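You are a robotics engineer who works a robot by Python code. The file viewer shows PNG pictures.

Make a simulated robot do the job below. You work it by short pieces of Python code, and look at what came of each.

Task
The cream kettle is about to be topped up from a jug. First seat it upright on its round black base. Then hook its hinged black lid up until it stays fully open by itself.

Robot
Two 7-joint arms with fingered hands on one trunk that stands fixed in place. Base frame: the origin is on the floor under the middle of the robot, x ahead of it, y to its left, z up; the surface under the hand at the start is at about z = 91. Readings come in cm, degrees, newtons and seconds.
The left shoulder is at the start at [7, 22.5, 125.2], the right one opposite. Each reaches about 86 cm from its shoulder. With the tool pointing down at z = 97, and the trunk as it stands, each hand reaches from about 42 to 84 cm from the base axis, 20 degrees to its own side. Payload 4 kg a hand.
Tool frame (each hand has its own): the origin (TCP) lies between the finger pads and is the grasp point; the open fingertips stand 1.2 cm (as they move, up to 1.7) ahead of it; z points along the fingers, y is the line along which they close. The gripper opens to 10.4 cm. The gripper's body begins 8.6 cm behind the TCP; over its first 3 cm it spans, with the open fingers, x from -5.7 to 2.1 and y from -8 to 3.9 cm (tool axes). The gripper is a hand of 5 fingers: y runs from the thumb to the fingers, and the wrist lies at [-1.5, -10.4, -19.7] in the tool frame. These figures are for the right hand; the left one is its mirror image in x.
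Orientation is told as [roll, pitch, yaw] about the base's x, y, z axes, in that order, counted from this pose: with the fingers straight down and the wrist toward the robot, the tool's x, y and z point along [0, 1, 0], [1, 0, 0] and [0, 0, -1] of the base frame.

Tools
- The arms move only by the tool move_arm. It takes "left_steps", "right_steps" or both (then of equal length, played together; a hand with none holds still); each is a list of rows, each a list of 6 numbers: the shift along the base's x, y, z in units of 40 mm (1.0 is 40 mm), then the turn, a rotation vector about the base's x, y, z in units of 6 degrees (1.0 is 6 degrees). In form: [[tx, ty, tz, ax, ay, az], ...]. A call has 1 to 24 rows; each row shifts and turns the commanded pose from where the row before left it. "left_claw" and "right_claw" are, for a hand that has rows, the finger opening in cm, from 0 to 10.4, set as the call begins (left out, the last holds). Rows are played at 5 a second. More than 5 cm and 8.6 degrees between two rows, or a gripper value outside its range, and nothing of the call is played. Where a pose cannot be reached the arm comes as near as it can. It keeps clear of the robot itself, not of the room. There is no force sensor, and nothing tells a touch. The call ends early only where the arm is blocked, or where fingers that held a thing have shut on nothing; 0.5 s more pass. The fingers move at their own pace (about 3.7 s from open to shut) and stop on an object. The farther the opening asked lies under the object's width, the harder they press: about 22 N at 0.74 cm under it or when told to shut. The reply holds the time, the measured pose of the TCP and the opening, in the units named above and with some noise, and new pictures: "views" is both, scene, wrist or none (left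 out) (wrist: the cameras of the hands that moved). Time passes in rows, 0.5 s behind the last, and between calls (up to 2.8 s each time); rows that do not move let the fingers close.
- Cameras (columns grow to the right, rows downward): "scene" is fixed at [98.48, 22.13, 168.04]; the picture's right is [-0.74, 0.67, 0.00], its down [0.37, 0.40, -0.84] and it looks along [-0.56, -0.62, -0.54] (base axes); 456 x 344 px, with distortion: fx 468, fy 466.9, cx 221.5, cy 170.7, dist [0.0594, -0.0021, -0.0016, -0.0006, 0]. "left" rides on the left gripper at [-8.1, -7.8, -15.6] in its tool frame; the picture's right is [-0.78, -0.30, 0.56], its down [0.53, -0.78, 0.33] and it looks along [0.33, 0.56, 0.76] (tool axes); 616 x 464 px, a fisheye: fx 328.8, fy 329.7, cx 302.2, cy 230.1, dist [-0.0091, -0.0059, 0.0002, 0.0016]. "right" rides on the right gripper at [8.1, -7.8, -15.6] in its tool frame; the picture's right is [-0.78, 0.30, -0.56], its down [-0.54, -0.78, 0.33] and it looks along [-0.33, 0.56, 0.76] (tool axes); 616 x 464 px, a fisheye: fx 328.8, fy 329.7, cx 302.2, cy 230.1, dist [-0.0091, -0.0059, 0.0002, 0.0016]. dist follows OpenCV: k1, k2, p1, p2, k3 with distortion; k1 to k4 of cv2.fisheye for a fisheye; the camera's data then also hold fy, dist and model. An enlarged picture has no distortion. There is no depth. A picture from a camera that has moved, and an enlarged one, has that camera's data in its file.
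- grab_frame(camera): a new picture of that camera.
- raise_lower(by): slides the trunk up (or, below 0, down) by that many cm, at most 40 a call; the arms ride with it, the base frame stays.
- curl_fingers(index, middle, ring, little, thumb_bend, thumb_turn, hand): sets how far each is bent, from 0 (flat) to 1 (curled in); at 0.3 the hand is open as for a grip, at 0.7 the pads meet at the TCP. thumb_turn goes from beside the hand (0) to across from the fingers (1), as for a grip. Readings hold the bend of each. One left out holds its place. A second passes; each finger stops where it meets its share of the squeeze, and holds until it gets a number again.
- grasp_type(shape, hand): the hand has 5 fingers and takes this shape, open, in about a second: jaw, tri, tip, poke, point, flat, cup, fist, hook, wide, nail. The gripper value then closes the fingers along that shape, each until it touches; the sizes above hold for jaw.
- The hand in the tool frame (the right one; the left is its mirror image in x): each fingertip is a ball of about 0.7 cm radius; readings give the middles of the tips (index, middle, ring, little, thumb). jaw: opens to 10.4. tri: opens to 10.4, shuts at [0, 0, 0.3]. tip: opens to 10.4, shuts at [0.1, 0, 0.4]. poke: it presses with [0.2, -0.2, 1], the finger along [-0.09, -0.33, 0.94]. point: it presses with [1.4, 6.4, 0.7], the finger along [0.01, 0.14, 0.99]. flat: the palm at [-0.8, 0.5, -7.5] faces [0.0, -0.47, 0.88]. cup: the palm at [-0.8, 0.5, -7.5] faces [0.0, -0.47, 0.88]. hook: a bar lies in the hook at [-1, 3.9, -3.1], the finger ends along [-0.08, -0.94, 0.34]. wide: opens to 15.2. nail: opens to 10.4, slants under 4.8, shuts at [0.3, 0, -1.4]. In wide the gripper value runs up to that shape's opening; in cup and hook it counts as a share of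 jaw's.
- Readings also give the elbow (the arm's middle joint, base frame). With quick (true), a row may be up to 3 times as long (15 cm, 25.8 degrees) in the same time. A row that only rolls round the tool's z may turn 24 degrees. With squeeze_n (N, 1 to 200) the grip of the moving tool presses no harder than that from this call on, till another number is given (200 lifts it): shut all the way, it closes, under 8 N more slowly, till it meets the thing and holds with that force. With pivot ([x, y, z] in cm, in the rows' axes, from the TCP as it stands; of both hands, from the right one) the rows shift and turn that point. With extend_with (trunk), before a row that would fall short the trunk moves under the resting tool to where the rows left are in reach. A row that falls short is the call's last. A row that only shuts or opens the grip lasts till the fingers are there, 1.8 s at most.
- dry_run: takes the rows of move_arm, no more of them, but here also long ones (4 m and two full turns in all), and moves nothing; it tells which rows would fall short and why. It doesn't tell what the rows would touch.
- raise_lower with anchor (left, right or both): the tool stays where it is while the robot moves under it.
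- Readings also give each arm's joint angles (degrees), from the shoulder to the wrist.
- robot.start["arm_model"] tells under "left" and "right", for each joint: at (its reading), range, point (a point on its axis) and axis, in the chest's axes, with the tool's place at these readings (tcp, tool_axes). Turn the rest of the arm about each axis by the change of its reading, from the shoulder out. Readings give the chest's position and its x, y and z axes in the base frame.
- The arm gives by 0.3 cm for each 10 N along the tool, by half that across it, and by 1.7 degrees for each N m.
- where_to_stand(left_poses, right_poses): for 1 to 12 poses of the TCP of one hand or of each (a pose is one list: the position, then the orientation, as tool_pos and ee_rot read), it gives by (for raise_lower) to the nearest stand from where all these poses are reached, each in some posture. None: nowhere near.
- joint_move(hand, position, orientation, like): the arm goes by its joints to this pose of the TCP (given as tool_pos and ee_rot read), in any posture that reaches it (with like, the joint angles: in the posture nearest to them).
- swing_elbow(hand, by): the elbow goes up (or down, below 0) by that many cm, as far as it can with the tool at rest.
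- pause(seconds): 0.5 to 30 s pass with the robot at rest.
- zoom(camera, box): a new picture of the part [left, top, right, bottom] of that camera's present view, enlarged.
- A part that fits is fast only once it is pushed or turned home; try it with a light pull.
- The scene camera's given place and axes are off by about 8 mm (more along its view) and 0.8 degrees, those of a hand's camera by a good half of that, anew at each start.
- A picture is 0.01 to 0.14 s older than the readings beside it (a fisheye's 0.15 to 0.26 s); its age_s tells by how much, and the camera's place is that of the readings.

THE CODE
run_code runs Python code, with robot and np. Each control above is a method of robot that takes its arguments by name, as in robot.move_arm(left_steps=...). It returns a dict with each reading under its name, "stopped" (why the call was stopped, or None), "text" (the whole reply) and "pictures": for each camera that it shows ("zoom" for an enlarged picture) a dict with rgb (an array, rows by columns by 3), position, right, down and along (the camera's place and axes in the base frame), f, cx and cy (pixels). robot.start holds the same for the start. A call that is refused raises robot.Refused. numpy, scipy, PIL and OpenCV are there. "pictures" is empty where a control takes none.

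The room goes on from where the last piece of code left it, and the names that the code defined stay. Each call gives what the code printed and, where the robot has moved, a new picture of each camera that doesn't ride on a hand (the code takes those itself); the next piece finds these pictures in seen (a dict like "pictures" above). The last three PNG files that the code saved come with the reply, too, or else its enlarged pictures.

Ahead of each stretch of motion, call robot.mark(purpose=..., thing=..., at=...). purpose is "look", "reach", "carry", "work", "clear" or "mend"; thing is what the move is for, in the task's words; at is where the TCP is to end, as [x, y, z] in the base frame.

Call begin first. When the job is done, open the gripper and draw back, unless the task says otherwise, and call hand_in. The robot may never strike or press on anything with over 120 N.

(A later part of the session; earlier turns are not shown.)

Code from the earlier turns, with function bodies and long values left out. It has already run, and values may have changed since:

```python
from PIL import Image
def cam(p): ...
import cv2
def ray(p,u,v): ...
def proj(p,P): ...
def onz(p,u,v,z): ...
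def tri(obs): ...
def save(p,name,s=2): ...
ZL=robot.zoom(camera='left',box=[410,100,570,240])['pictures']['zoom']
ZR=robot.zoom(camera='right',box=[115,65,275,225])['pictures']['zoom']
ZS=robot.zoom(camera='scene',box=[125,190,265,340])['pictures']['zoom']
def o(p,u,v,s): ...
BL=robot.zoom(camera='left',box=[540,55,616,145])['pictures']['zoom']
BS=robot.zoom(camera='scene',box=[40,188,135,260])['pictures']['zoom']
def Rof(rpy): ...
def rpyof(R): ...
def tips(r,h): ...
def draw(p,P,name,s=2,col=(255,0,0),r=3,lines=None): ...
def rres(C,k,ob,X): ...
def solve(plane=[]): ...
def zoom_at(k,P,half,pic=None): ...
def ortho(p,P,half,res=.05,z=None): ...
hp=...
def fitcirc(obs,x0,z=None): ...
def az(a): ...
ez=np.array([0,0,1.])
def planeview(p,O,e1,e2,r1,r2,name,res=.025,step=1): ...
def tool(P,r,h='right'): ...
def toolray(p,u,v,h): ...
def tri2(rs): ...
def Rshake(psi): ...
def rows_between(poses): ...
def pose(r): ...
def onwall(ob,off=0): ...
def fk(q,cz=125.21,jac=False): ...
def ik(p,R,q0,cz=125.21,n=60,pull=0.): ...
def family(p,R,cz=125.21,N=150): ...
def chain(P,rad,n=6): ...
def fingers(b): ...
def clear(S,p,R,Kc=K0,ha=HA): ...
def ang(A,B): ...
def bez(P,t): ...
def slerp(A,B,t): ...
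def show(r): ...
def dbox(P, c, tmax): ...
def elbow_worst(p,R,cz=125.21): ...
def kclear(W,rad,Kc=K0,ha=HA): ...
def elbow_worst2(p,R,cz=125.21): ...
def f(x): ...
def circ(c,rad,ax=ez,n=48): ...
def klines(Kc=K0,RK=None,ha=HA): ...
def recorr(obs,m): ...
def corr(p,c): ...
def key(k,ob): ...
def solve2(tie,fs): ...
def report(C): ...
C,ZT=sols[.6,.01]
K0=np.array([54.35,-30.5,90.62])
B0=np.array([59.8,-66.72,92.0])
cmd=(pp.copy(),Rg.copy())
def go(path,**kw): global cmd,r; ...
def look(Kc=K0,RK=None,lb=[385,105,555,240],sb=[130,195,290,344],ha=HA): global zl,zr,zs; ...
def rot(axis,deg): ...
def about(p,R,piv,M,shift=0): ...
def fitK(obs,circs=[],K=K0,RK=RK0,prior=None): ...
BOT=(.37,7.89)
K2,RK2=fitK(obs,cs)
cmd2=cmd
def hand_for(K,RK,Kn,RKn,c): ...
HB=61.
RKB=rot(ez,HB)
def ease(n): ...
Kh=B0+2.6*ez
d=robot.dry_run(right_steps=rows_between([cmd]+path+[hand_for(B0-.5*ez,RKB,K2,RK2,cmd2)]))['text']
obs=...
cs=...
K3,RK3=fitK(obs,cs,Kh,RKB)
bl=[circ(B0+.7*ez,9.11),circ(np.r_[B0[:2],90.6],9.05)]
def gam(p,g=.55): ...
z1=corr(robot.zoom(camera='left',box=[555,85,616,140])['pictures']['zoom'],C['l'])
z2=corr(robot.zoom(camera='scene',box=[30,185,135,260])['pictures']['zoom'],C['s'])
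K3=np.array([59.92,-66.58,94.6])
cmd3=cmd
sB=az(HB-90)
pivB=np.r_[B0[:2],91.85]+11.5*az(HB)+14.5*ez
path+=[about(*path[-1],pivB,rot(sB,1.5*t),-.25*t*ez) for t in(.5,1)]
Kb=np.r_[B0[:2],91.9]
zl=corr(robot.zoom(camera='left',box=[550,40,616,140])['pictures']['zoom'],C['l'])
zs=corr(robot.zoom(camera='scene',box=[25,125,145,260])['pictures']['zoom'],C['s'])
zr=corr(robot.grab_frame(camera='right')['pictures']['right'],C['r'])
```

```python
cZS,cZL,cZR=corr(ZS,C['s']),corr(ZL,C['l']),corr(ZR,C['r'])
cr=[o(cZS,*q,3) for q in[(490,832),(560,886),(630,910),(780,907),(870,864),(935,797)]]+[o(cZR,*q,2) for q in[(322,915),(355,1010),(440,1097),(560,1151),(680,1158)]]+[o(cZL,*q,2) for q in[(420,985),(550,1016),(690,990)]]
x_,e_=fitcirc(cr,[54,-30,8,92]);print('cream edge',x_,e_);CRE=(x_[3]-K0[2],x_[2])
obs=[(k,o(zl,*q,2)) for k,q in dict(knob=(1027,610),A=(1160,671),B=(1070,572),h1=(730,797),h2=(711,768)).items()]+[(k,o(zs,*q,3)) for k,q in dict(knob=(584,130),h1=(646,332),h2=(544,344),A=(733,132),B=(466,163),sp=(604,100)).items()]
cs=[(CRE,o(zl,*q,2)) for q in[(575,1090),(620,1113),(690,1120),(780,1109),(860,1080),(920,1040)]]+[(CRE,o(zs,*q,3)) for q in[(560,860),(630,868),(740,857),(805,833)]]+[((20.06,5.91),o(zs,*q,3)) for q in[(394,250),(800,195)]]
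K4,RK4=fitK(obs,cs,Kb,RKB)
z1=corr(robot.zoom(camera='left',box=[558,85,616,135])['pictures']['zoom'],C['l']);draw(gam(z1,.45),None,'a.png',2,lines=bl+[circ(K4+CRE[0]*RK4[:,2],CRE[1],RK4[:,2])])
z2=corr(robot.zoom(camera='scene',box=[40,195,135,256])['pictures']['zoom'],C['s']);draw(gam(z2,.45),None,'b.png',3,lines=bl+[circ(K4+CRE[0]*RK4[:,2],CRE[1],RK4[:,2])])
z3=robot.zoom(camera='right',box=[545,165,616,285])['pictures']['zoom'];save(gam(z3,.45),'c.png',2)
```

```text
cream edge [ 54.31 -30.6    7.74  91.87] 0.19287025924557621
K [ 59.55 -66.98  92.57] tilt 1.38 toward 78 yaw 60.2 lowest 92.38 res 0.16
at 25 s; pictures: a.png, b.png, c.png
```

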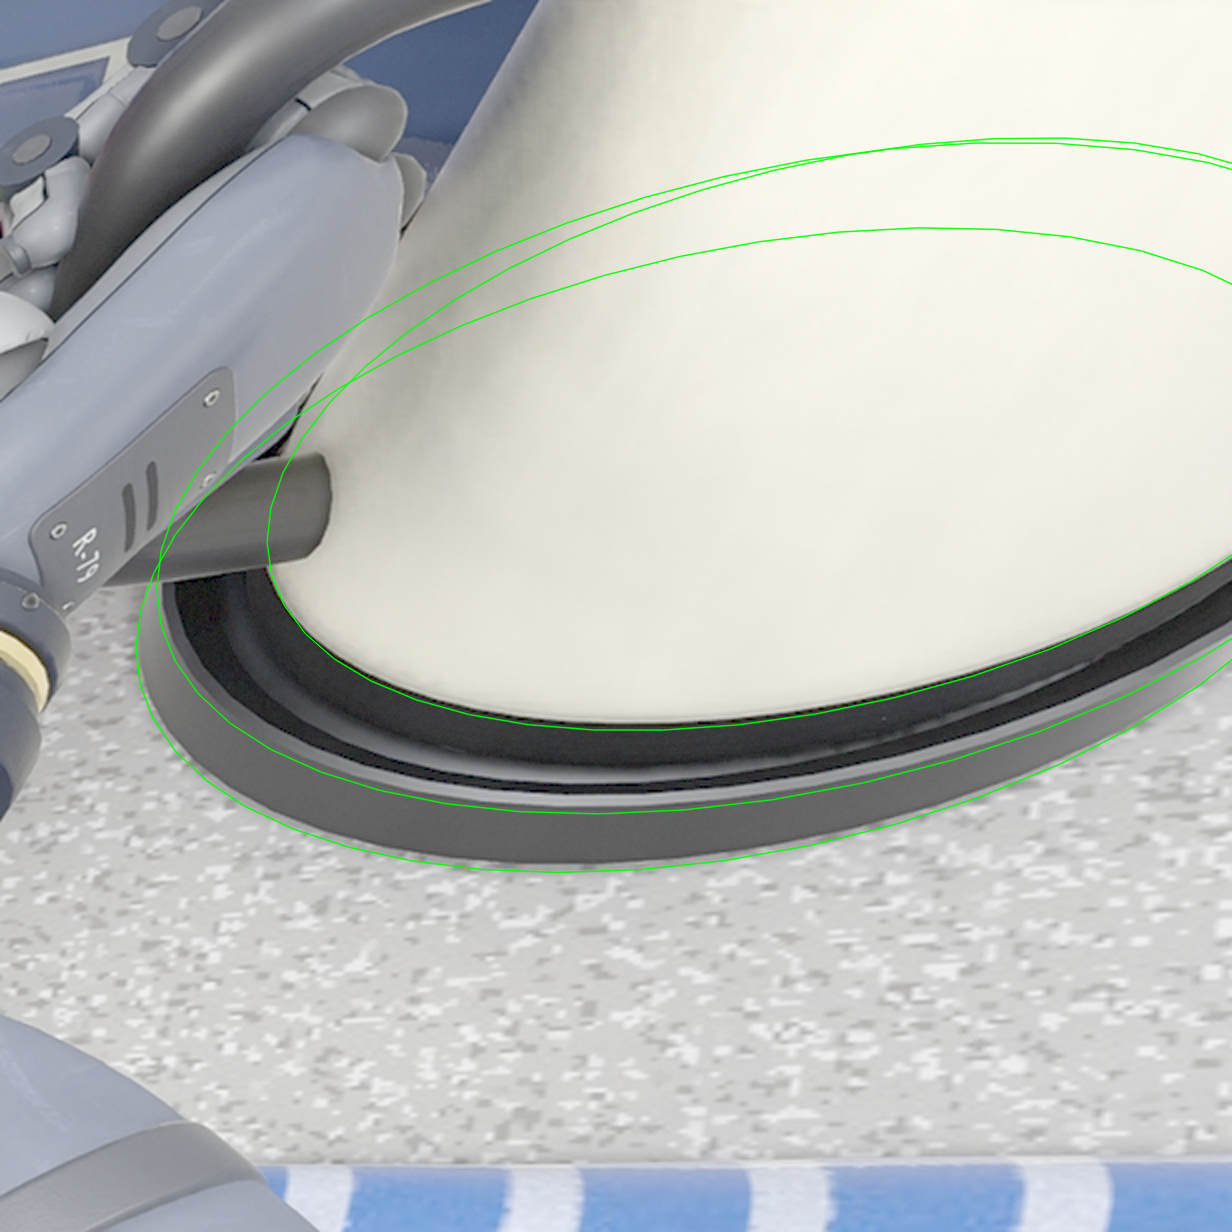

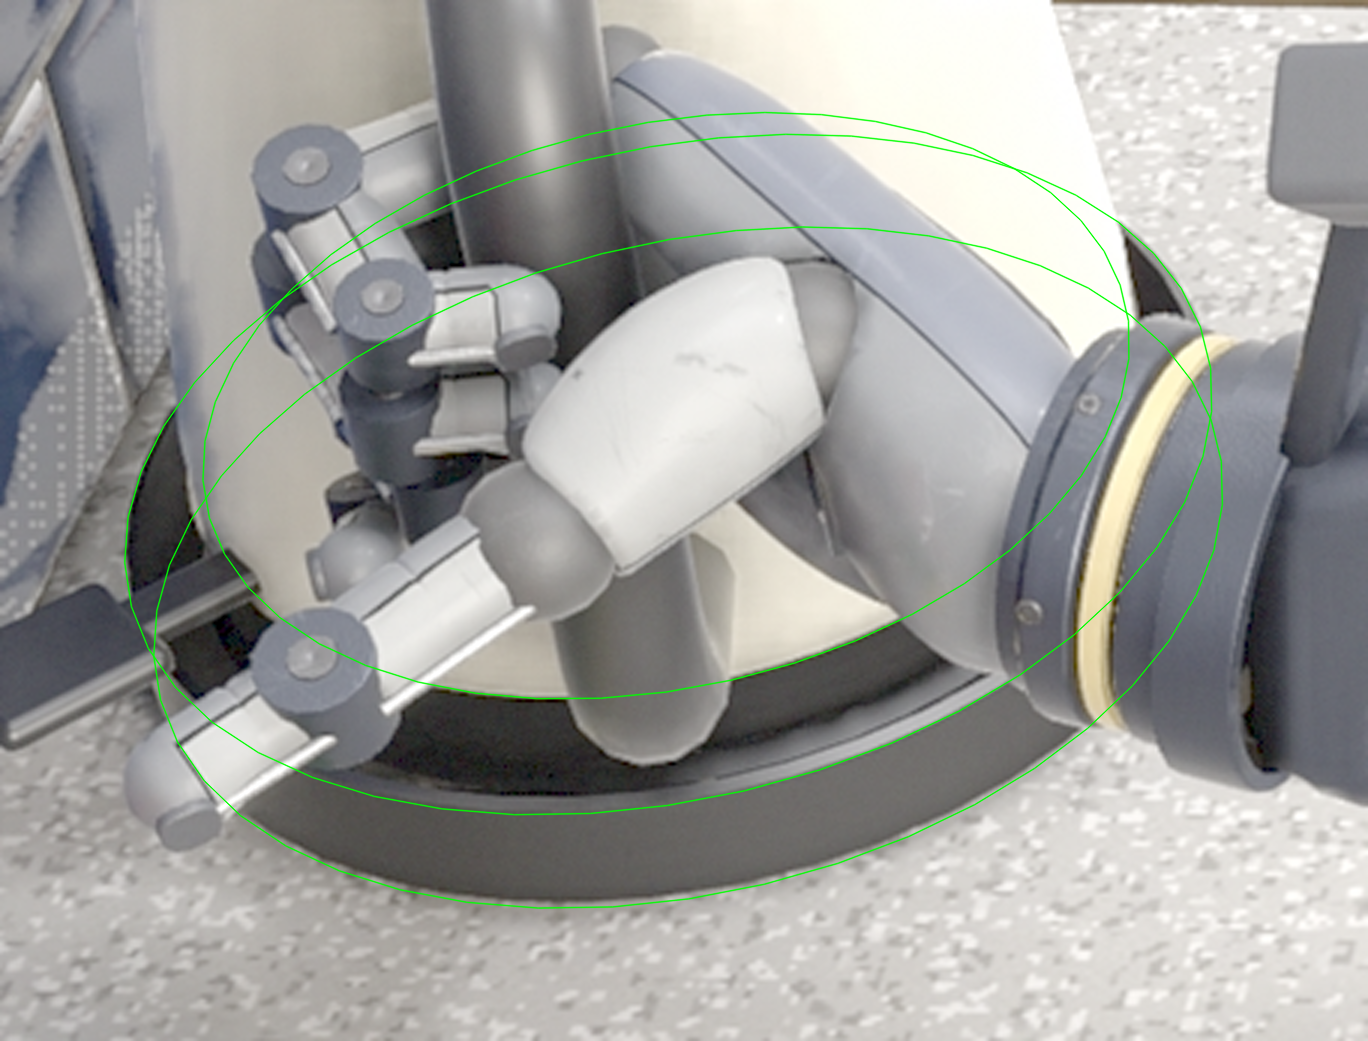

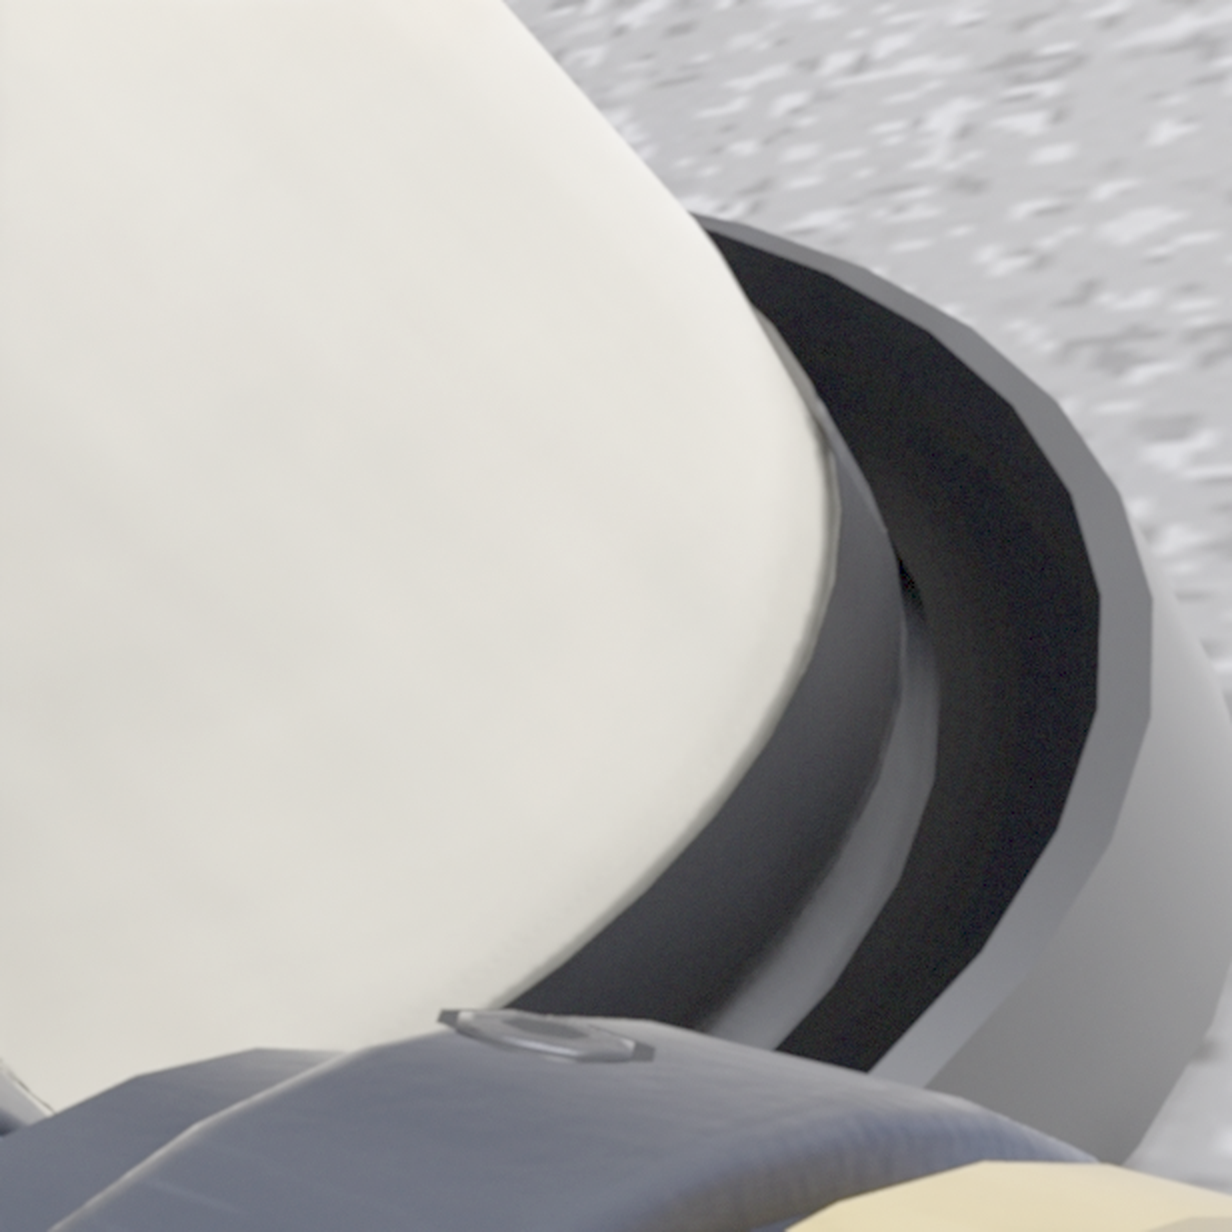

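```python
a0=cmd
path=[about(*a0,pivB,rot(sB,.7*t),t*(.3*az(HB-8))-.15*t*t*ez) for t in(.35,.7,1)]
robot.mark(purpose='carry',thing='the cream kettle onto its base',at=[float(v) for v in path[-1][0]])
go(path);Kb=np.r_[B0[:2],92.2]
def seatlook():
    global zl,zs,zr
    zl=corr(robot.zoom(camera='left',box=[550,40,616,140])['pictures']['zoom'],C['l']);draw(gam(zl,.6),None,'a.png',2,lines=klines(Kb,RKB)[1:])
    zs=corr(robot.zoom(camera='scene',box=[25,125,145,260])['pictures']['zoom'],C['s']);draw(gam(zs,.6),None,'b.png',3,lines=klines(Kb,RKB)[1:])
seatlook()
z3=robot.zoom(camera='right',box=[545,165,616,285])['pictures']['zoom'];save(gam(z3,.45),'c.png',2)
```

```text
t 26.3 stopped None
  tool_pos [71.74, -57.03, 106.0]
  ee_rot [88.5, -10.6, -111.1]
  gripper_width 6.68
  shape fingers
  bend [0.99, 0.99, 0.97, 0.82, 0.3, 1.0]
  fingertips [[0.47, -0.68, -5.72], [-1.08, -0.95, -5.61], [-2.5, -1.4, -5.92], [-3.17, -1.38, -2.74], [-0.79, -6.55, -0.11]]
  joint angles [36.0, 25.6, -8.5, 59.7, -67.0, -51.6, 168.4]
  elbow [26.36, -36.74, 102.35]
  chest [0.04, -0.09, 125.19] left [36.75, -6.39, 140.65]
  err [-0.    0.25  0.35] 2.16
at 26 s; pictures: scene, a.png, b.png, c.png
```

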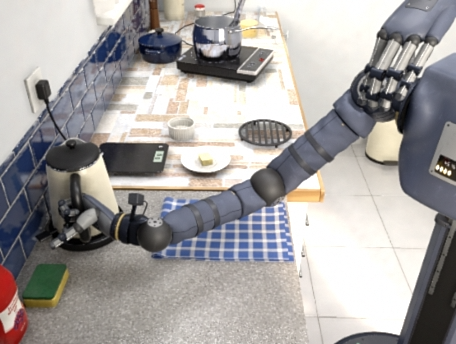

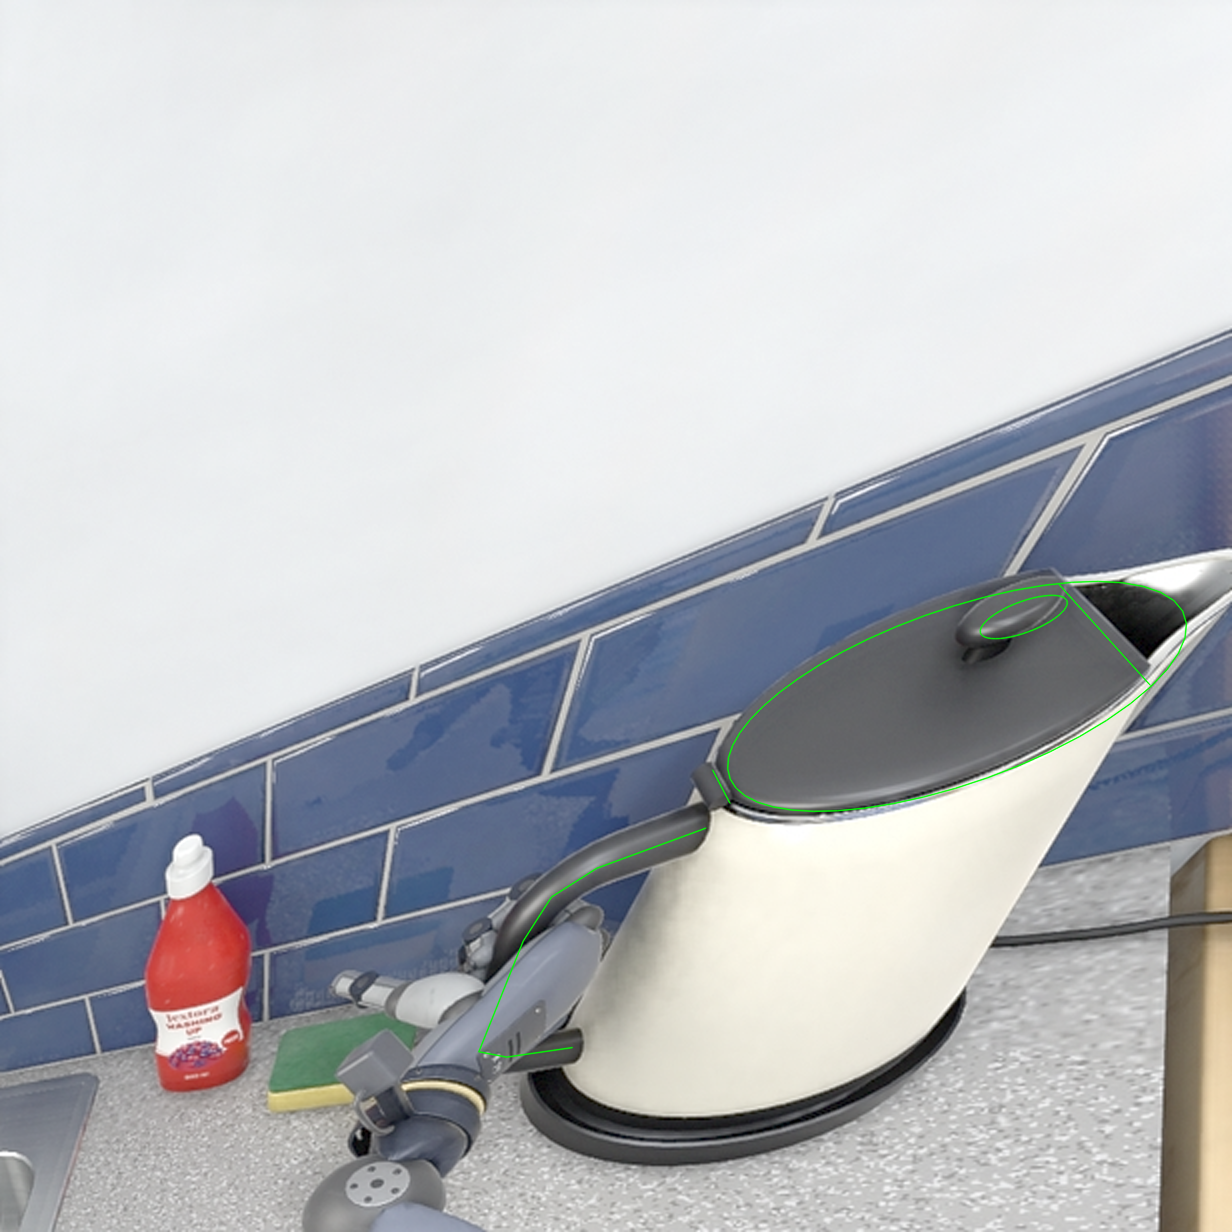

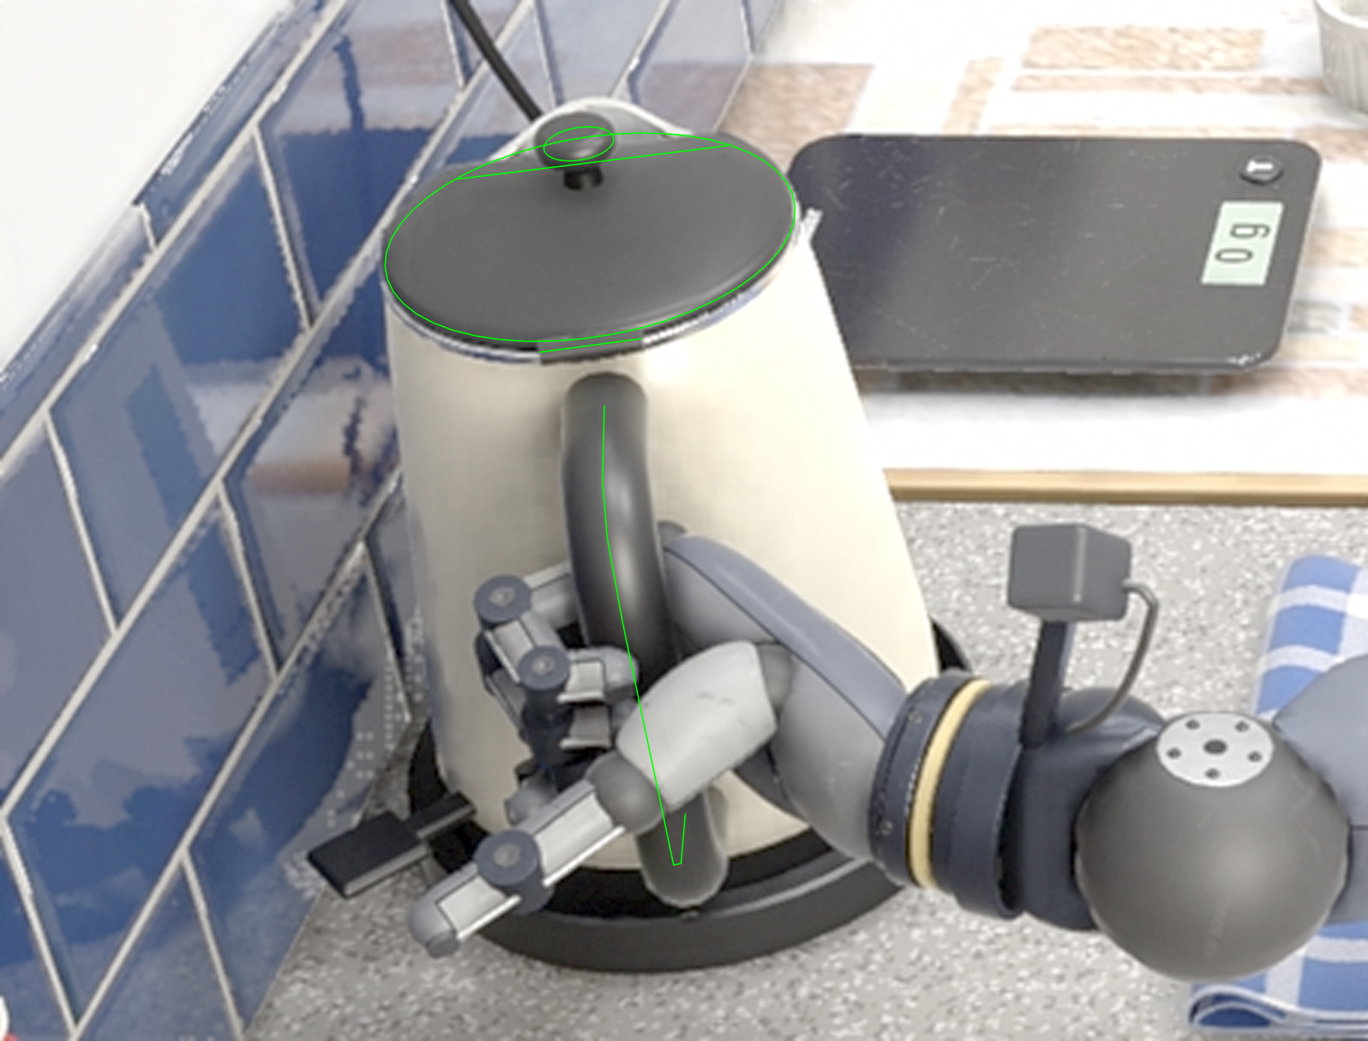

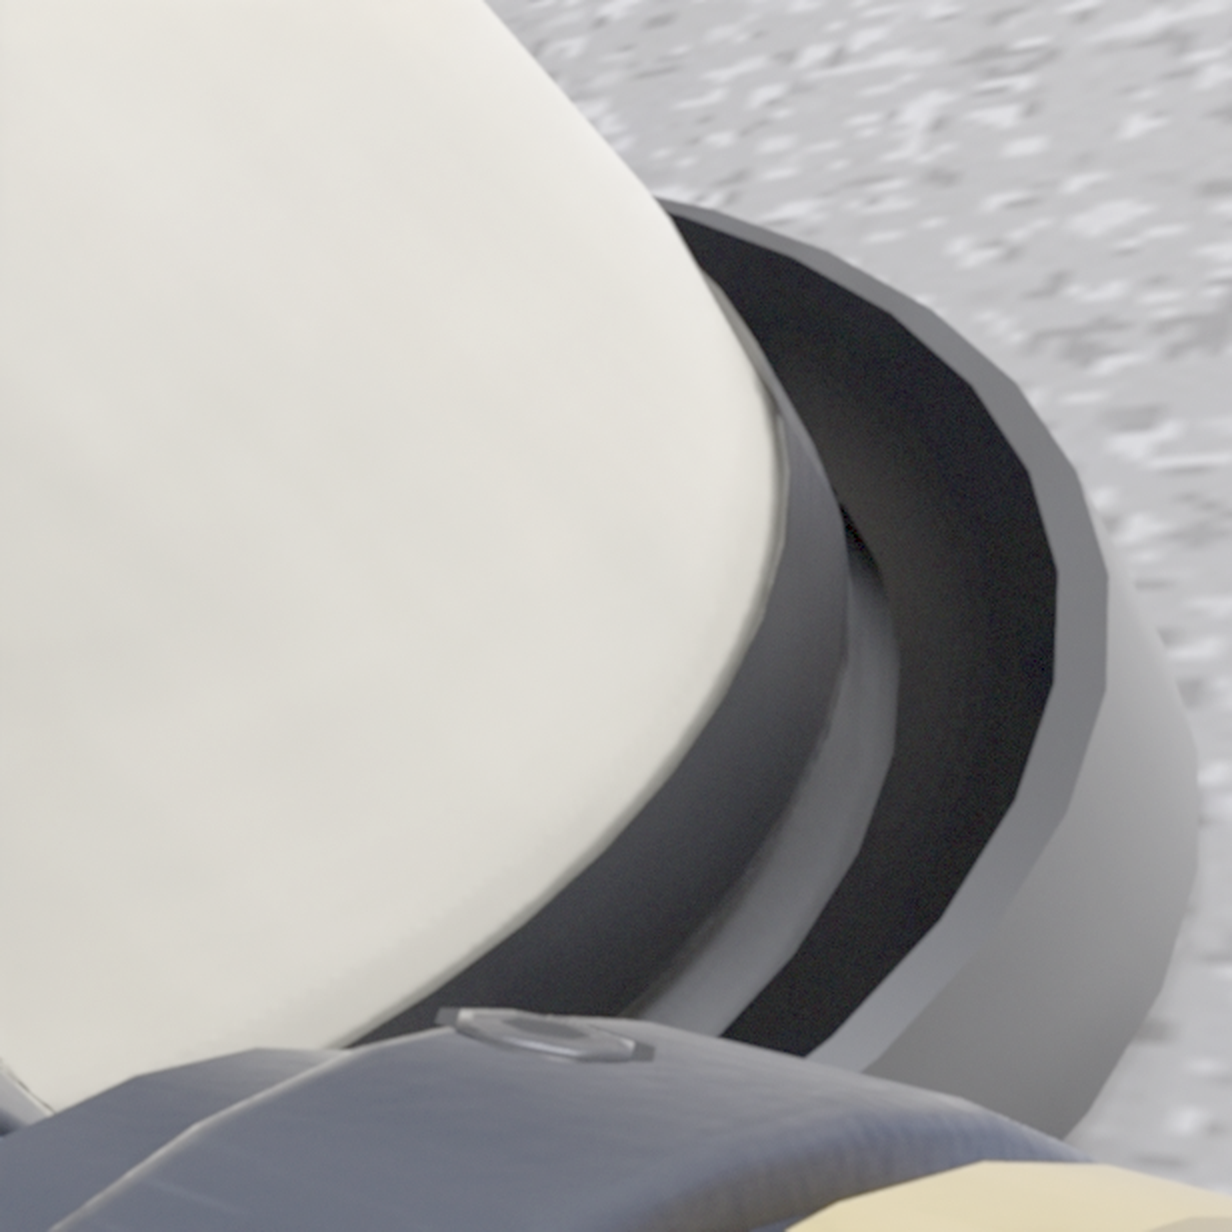

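```python
a0=cmd
path=[about(*a0,pivB,rot(sB,3.2*t),-t*t*(.3*az(HB-12))+.17*t*ez) for t in(.25,.5,.75,1)]
robot.mark(purpose='carry',thing='the cream kettle onto its base',at=[float(v) for v in path[-1][0]])
go(path);Kb=np.r_[B0[:2],92.3]
seatlook()
z3=robot.zoom(camera='right',box=[545,165,616,285])['pictures']['zoom'];save(gam(z3,.45),'c.png',2)
```

```text
t 27.6 stopped None
  tool_pos [71.53, -57.36, 106.3]
  ee_rot [89.1, -8.2, -111.0]
  gripper_width 6.73
  shape fingers
  bend [0.99, 0.99, 0.98, 0.84, 0.3, 1.0]
  fingertips [[0.65, -0.58, -5.71], [-0.92, -0.85, -5.64], [-2.37, -1.41, -6.0], [-3.17, -1.75, -3.36], [-0.98, -6.54, -0.18]]
  joint angles [35.4, 25.9, -7.9, 61.3, -64.8, -51.7, 168.5]
  elbow [26.05, -36.62, 101.89]
  chest [0.05, -0.12, 125.18] left [36.77, -6.41, 140.65]
  err [-0.03  0.12  0.33] 2.58
at 28 s; pictures: scene, a.png, b.png, c.png
```

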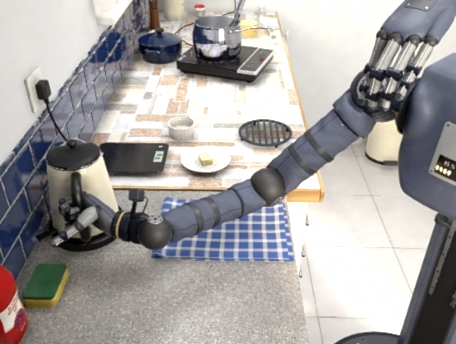

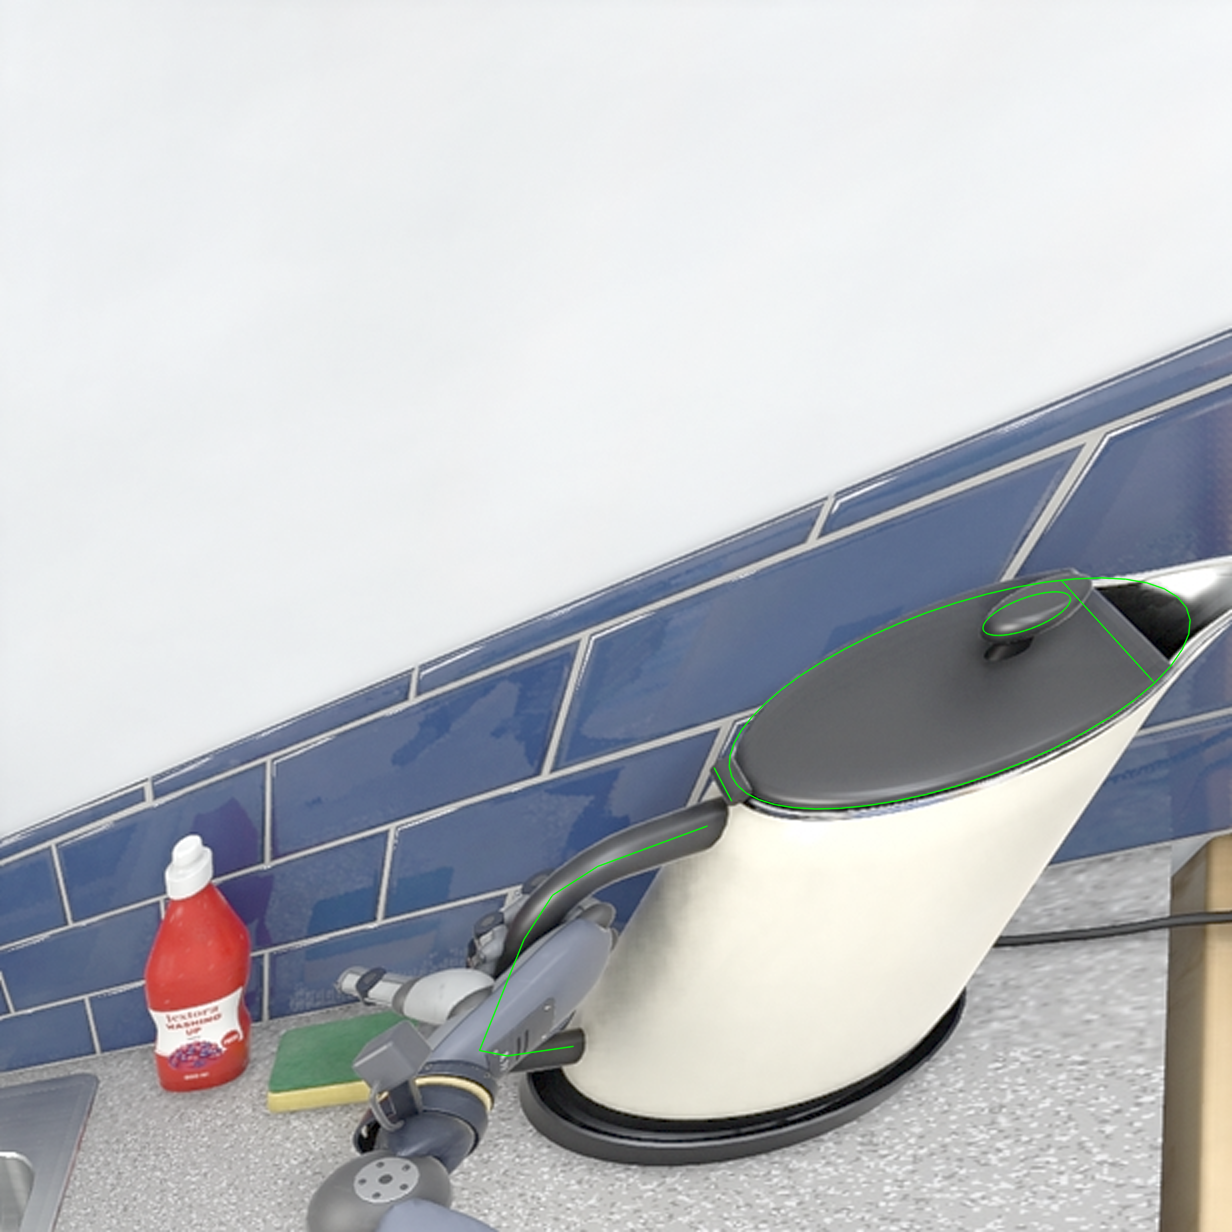

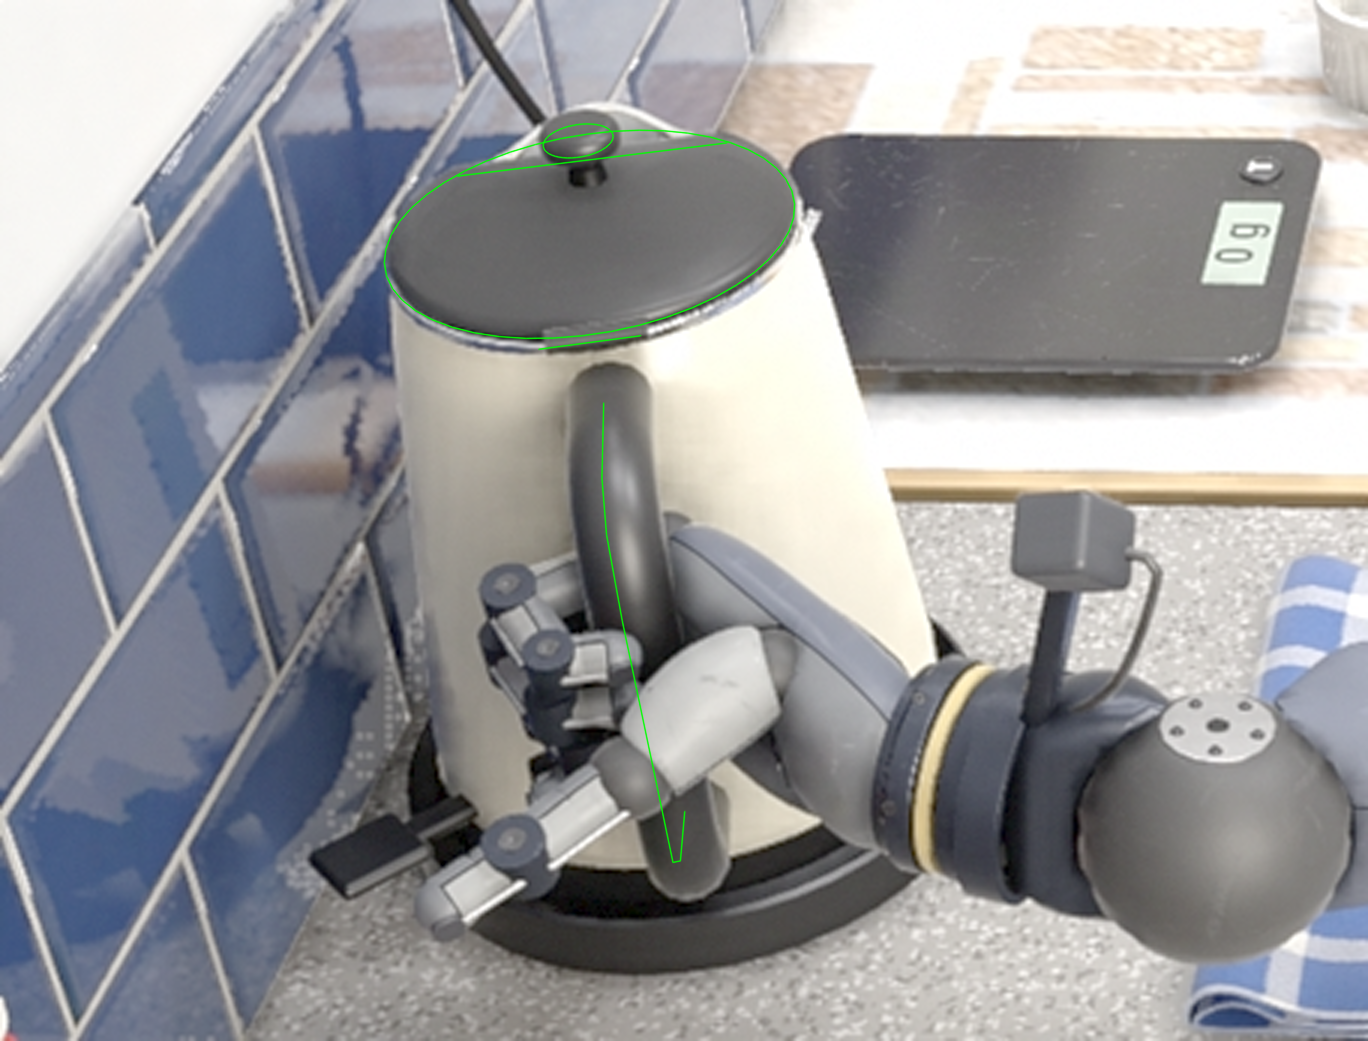

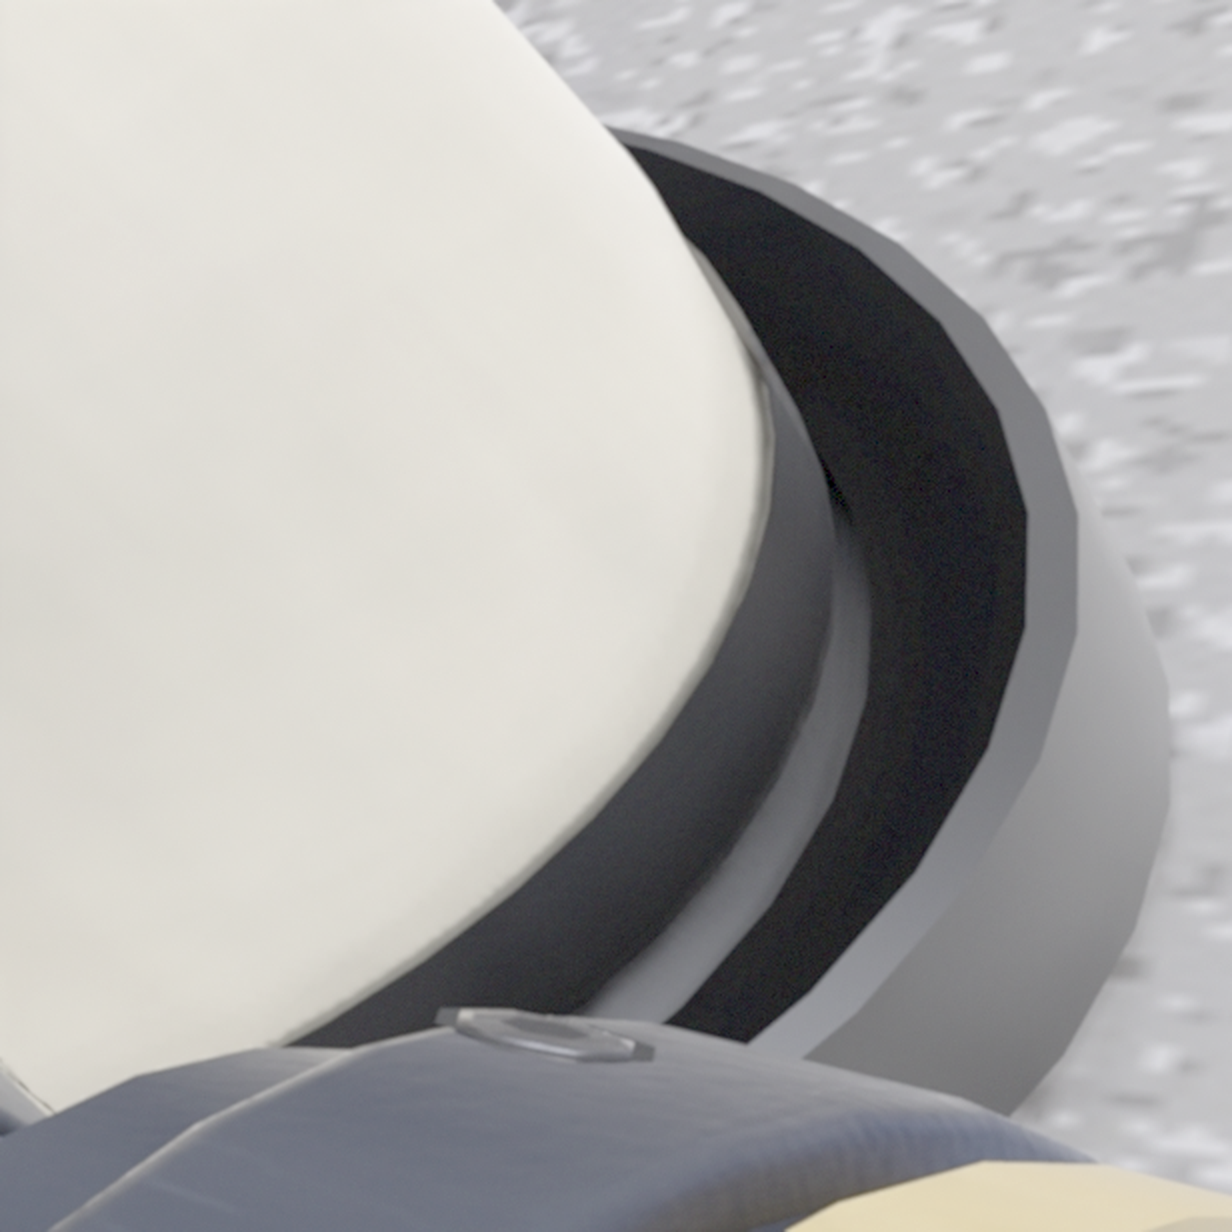

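```python
def align_left(p):
    # small rotation of the left picture so the counter's speckle matches the start picture
    ref=corr(BL,C['l']);ds=[]
    for P in [(50,-58),(47,-62),(46,-66),(52,-56)]:
        P=np.array([*P,ZT]);t=hp(ortho(ref,P,1.8));im=hp(ortho(p,P,3));m=cv2.matchTemplate(im,t,cv2.TM_CCOEFF_NORMED);_,mx,_,loc=cv2.minMaxLoc(m)
        d=(np.array(loc)-(m.shape[0]-1)/2)*.05
        if mx>.5: ds.append(d)
    print('left shift',ds);q=dict(p)
    if ds: q['position']=p['position']-np.r_[np.median(ds,0),0]
    return q
zla=align_left(zl)
obs=[(k,o(zla,*q,2)) for k,q in dict(knob=(1037,605),A=(1168,662),B=(1074,570),h1=(740,794),h2=(720,765)).items()]+[(k,o(zs,*q,3)) for k,q in dict(knob=(580,129),h1=(648,329),h2=(545,341),A=(728,131),B=(461,164),sp=(600,101)).items()]
cs=[(CRE,o(zla,*q,2)) for q in[(575,1089),(620,1112),(690,1120),(780,1109),(860,1080),(920,1040)]]+[(CRE,o(zs,*q,3)) for q in[(560,861),(630,869),(740,858),(805,834)]]+[((20.06,5.91),o(zs,*q,3)) for q in[(391,250),(798,195)]]
K5,RK5=fitK(obs,cs,Kb,RKB)
zt=corr(robot.zoom(camera='scene',box=[38,130,114,180])['pictures']['zoom'],C['s']);save(gam(zt,.7),'a.png',3)
zu=robot.zoom(camera='right',box=[230,0,500,200])['pictures']['zoom'];save(zu,'b.png',2)
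```

```text
left shift [array([ 0.1 , -0.15])]
K [ 59.44 -66.89  92.45] tilt 0.63 toward 46 yaw 61.2 lowest 92.36 res 0.19
at 28 s; pictures: a.png, b.png
```

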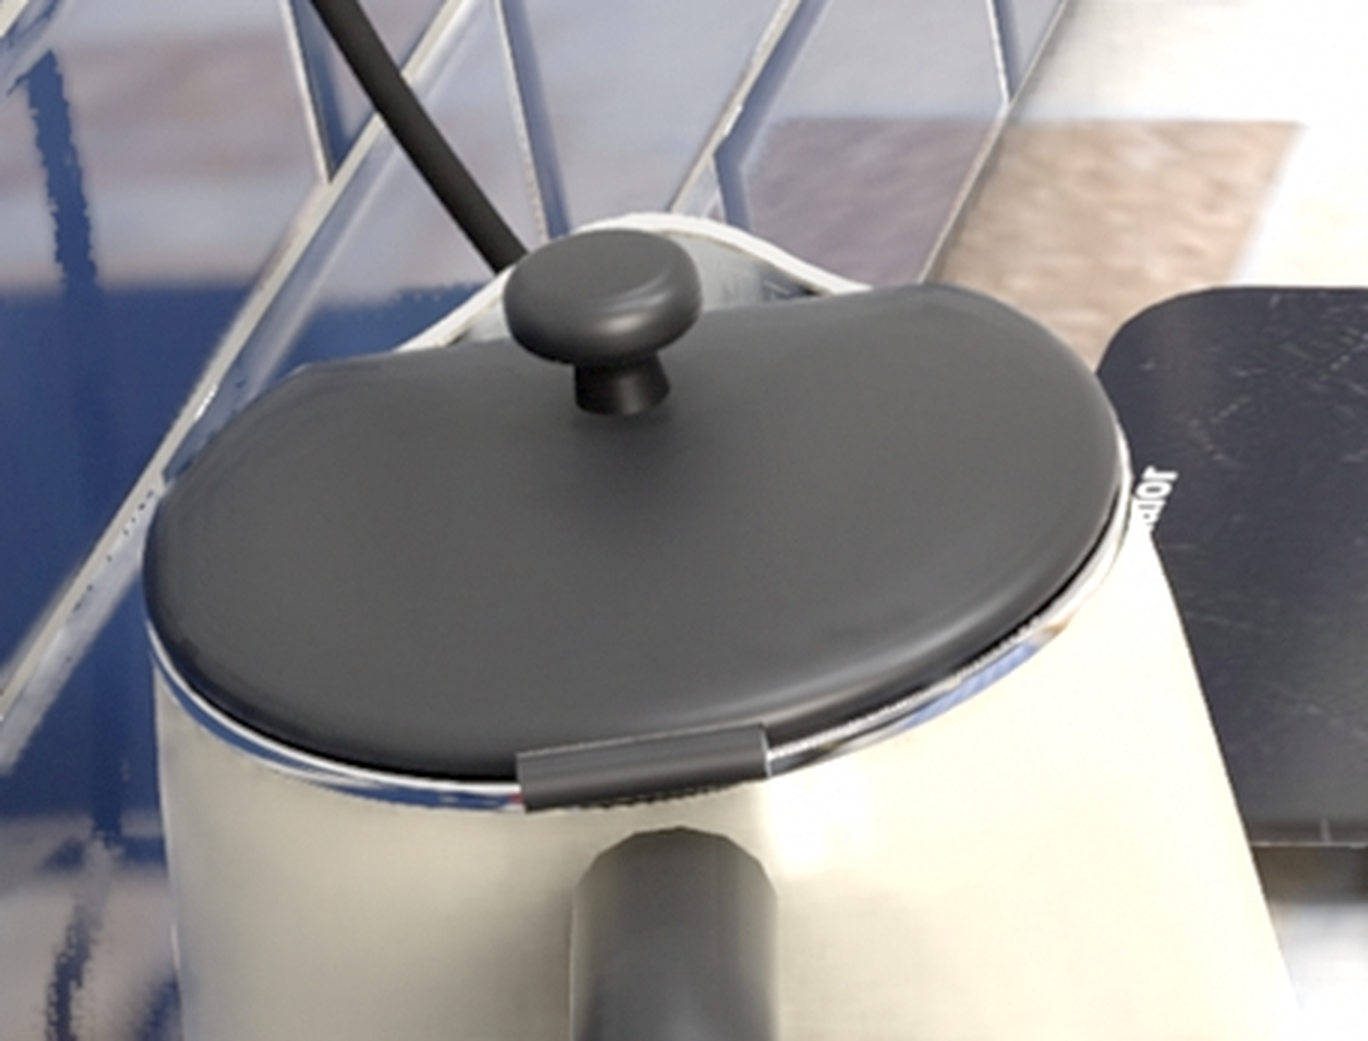

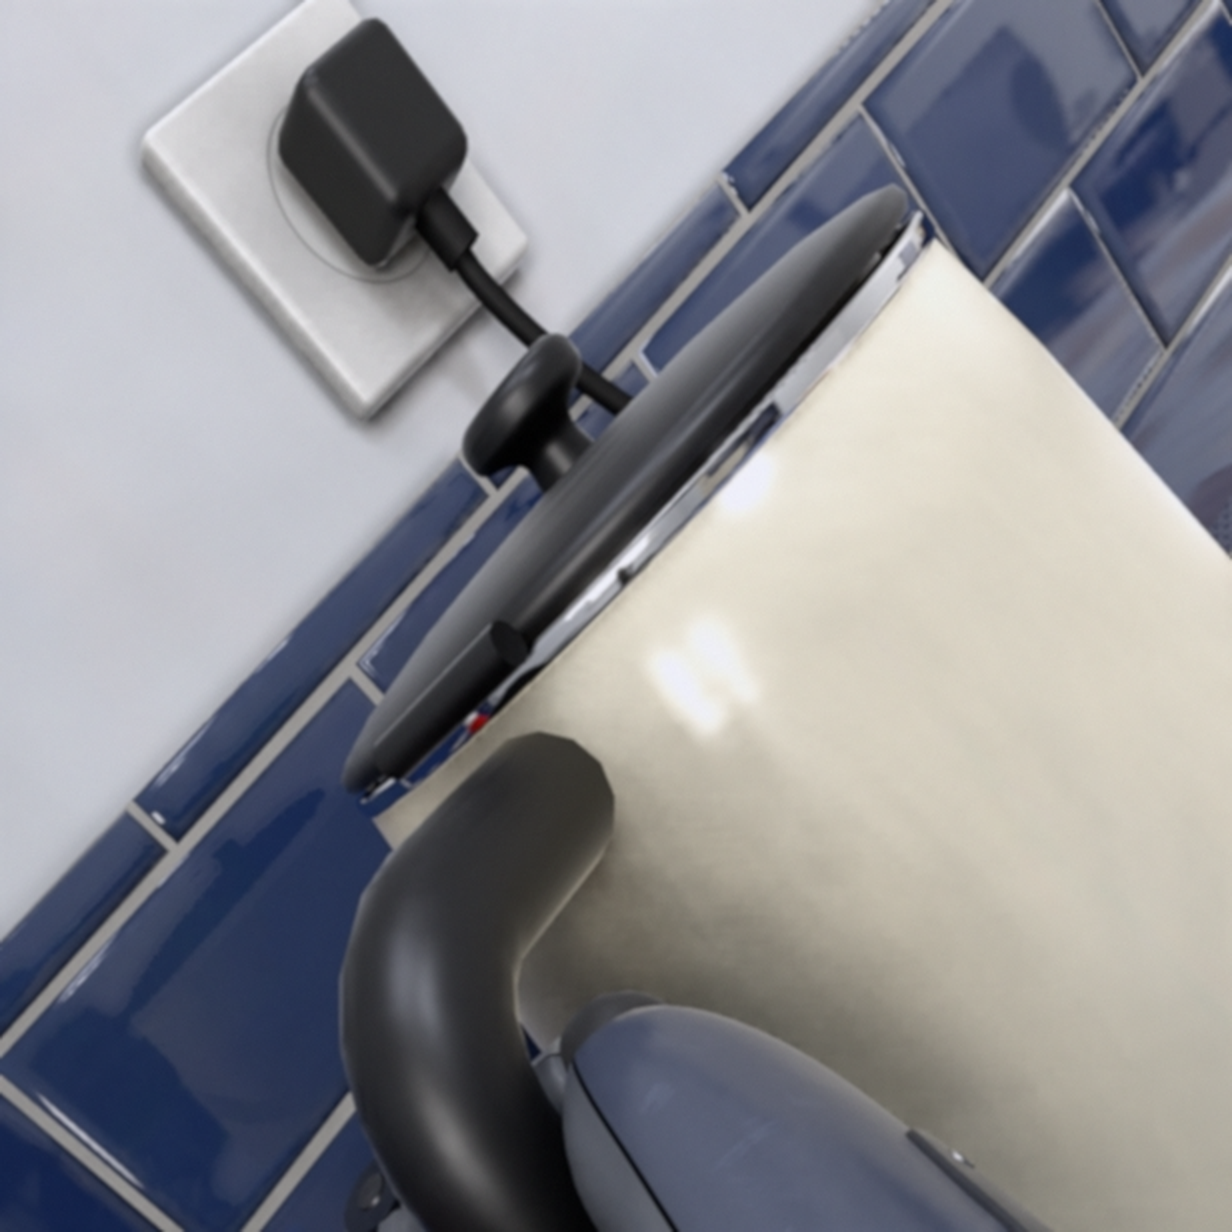

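```python
def unwrap(p,c,z,a0,a1,r0,r1,name=None,g=.45):
    A,Rr=np.meshgrid(np.radians(np.arange(a0,a1,.2)),np.arange(r0,r1,.015))
    P=np.stack([c[0]+Rr*np.cos(A),c[1]+Rr*np.sin(A),np.full(A.shape,z)],-1).reshape(-1,3);uv=proj(p,P).astype(np.float32)
    im=cv2.remap(gam(p,g)['rgb'],uv[:,0].reshape(A.shape),uv[:,1].reshape(A.shape),cv2.INTER_CUBIC)
    for rr in np.arange(np.ceil(r0*2)/2,r1,.5):
        v=int((rr-r0)/.015);im[v,::6]=(255,0,0);cv2.putText(im,str(rr),(2,v-2),0,.4,(255,0,0),1)
    for a in range(int(np.ceil(a0/20))*20,a1,20): u=int((a-a0)/.2);im[::8,u]=(255,0,0);cv2.putText(im,str(a),(u+2,12),0,.4,(255,0,0),1)
    return im
u1=align_left(corr(robot.zoom(camera='left',box=[552,70,616,140])['pictures']['zoom'],C['l']))
u2=corr(robot.zoom(camera='scene',box=[45,195,130,256])['pictures']['zoom'],C['s'])
ims=[unwrap(corr(BL,C['l']),B0,92.1,-10,230,6,10.5),unwrap(u1,B0,92.1,-10,230,6,10.5),unwrap(corr(BS,C['s']),B0,92.1,-50,190,6,10.5),unwrap(u2,B0,92.1,-50,190,6,10.5)]
Image.fromarray(np.vstack(ims)).save('a.png')
ims=[unwrap(cZL,K0,90.58,30,270,6,9.5,g=.7),unwrap(cZR,K0,90.58,70,310,6,9.5,g=.7),unwrap(cZS,K0,90.58,-70,170,6,9.5,g=.7)]
Image.fromarray(np.vstack(ims)).save('b.png')
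```

```text
left shift [array([ 0.05, -0.15]), array([ 0.05, -0.15]), array([0.65, 1.2 ]), array([ 0.05, -0.15])]
at 28 s; pictures: a.png, b.png
```

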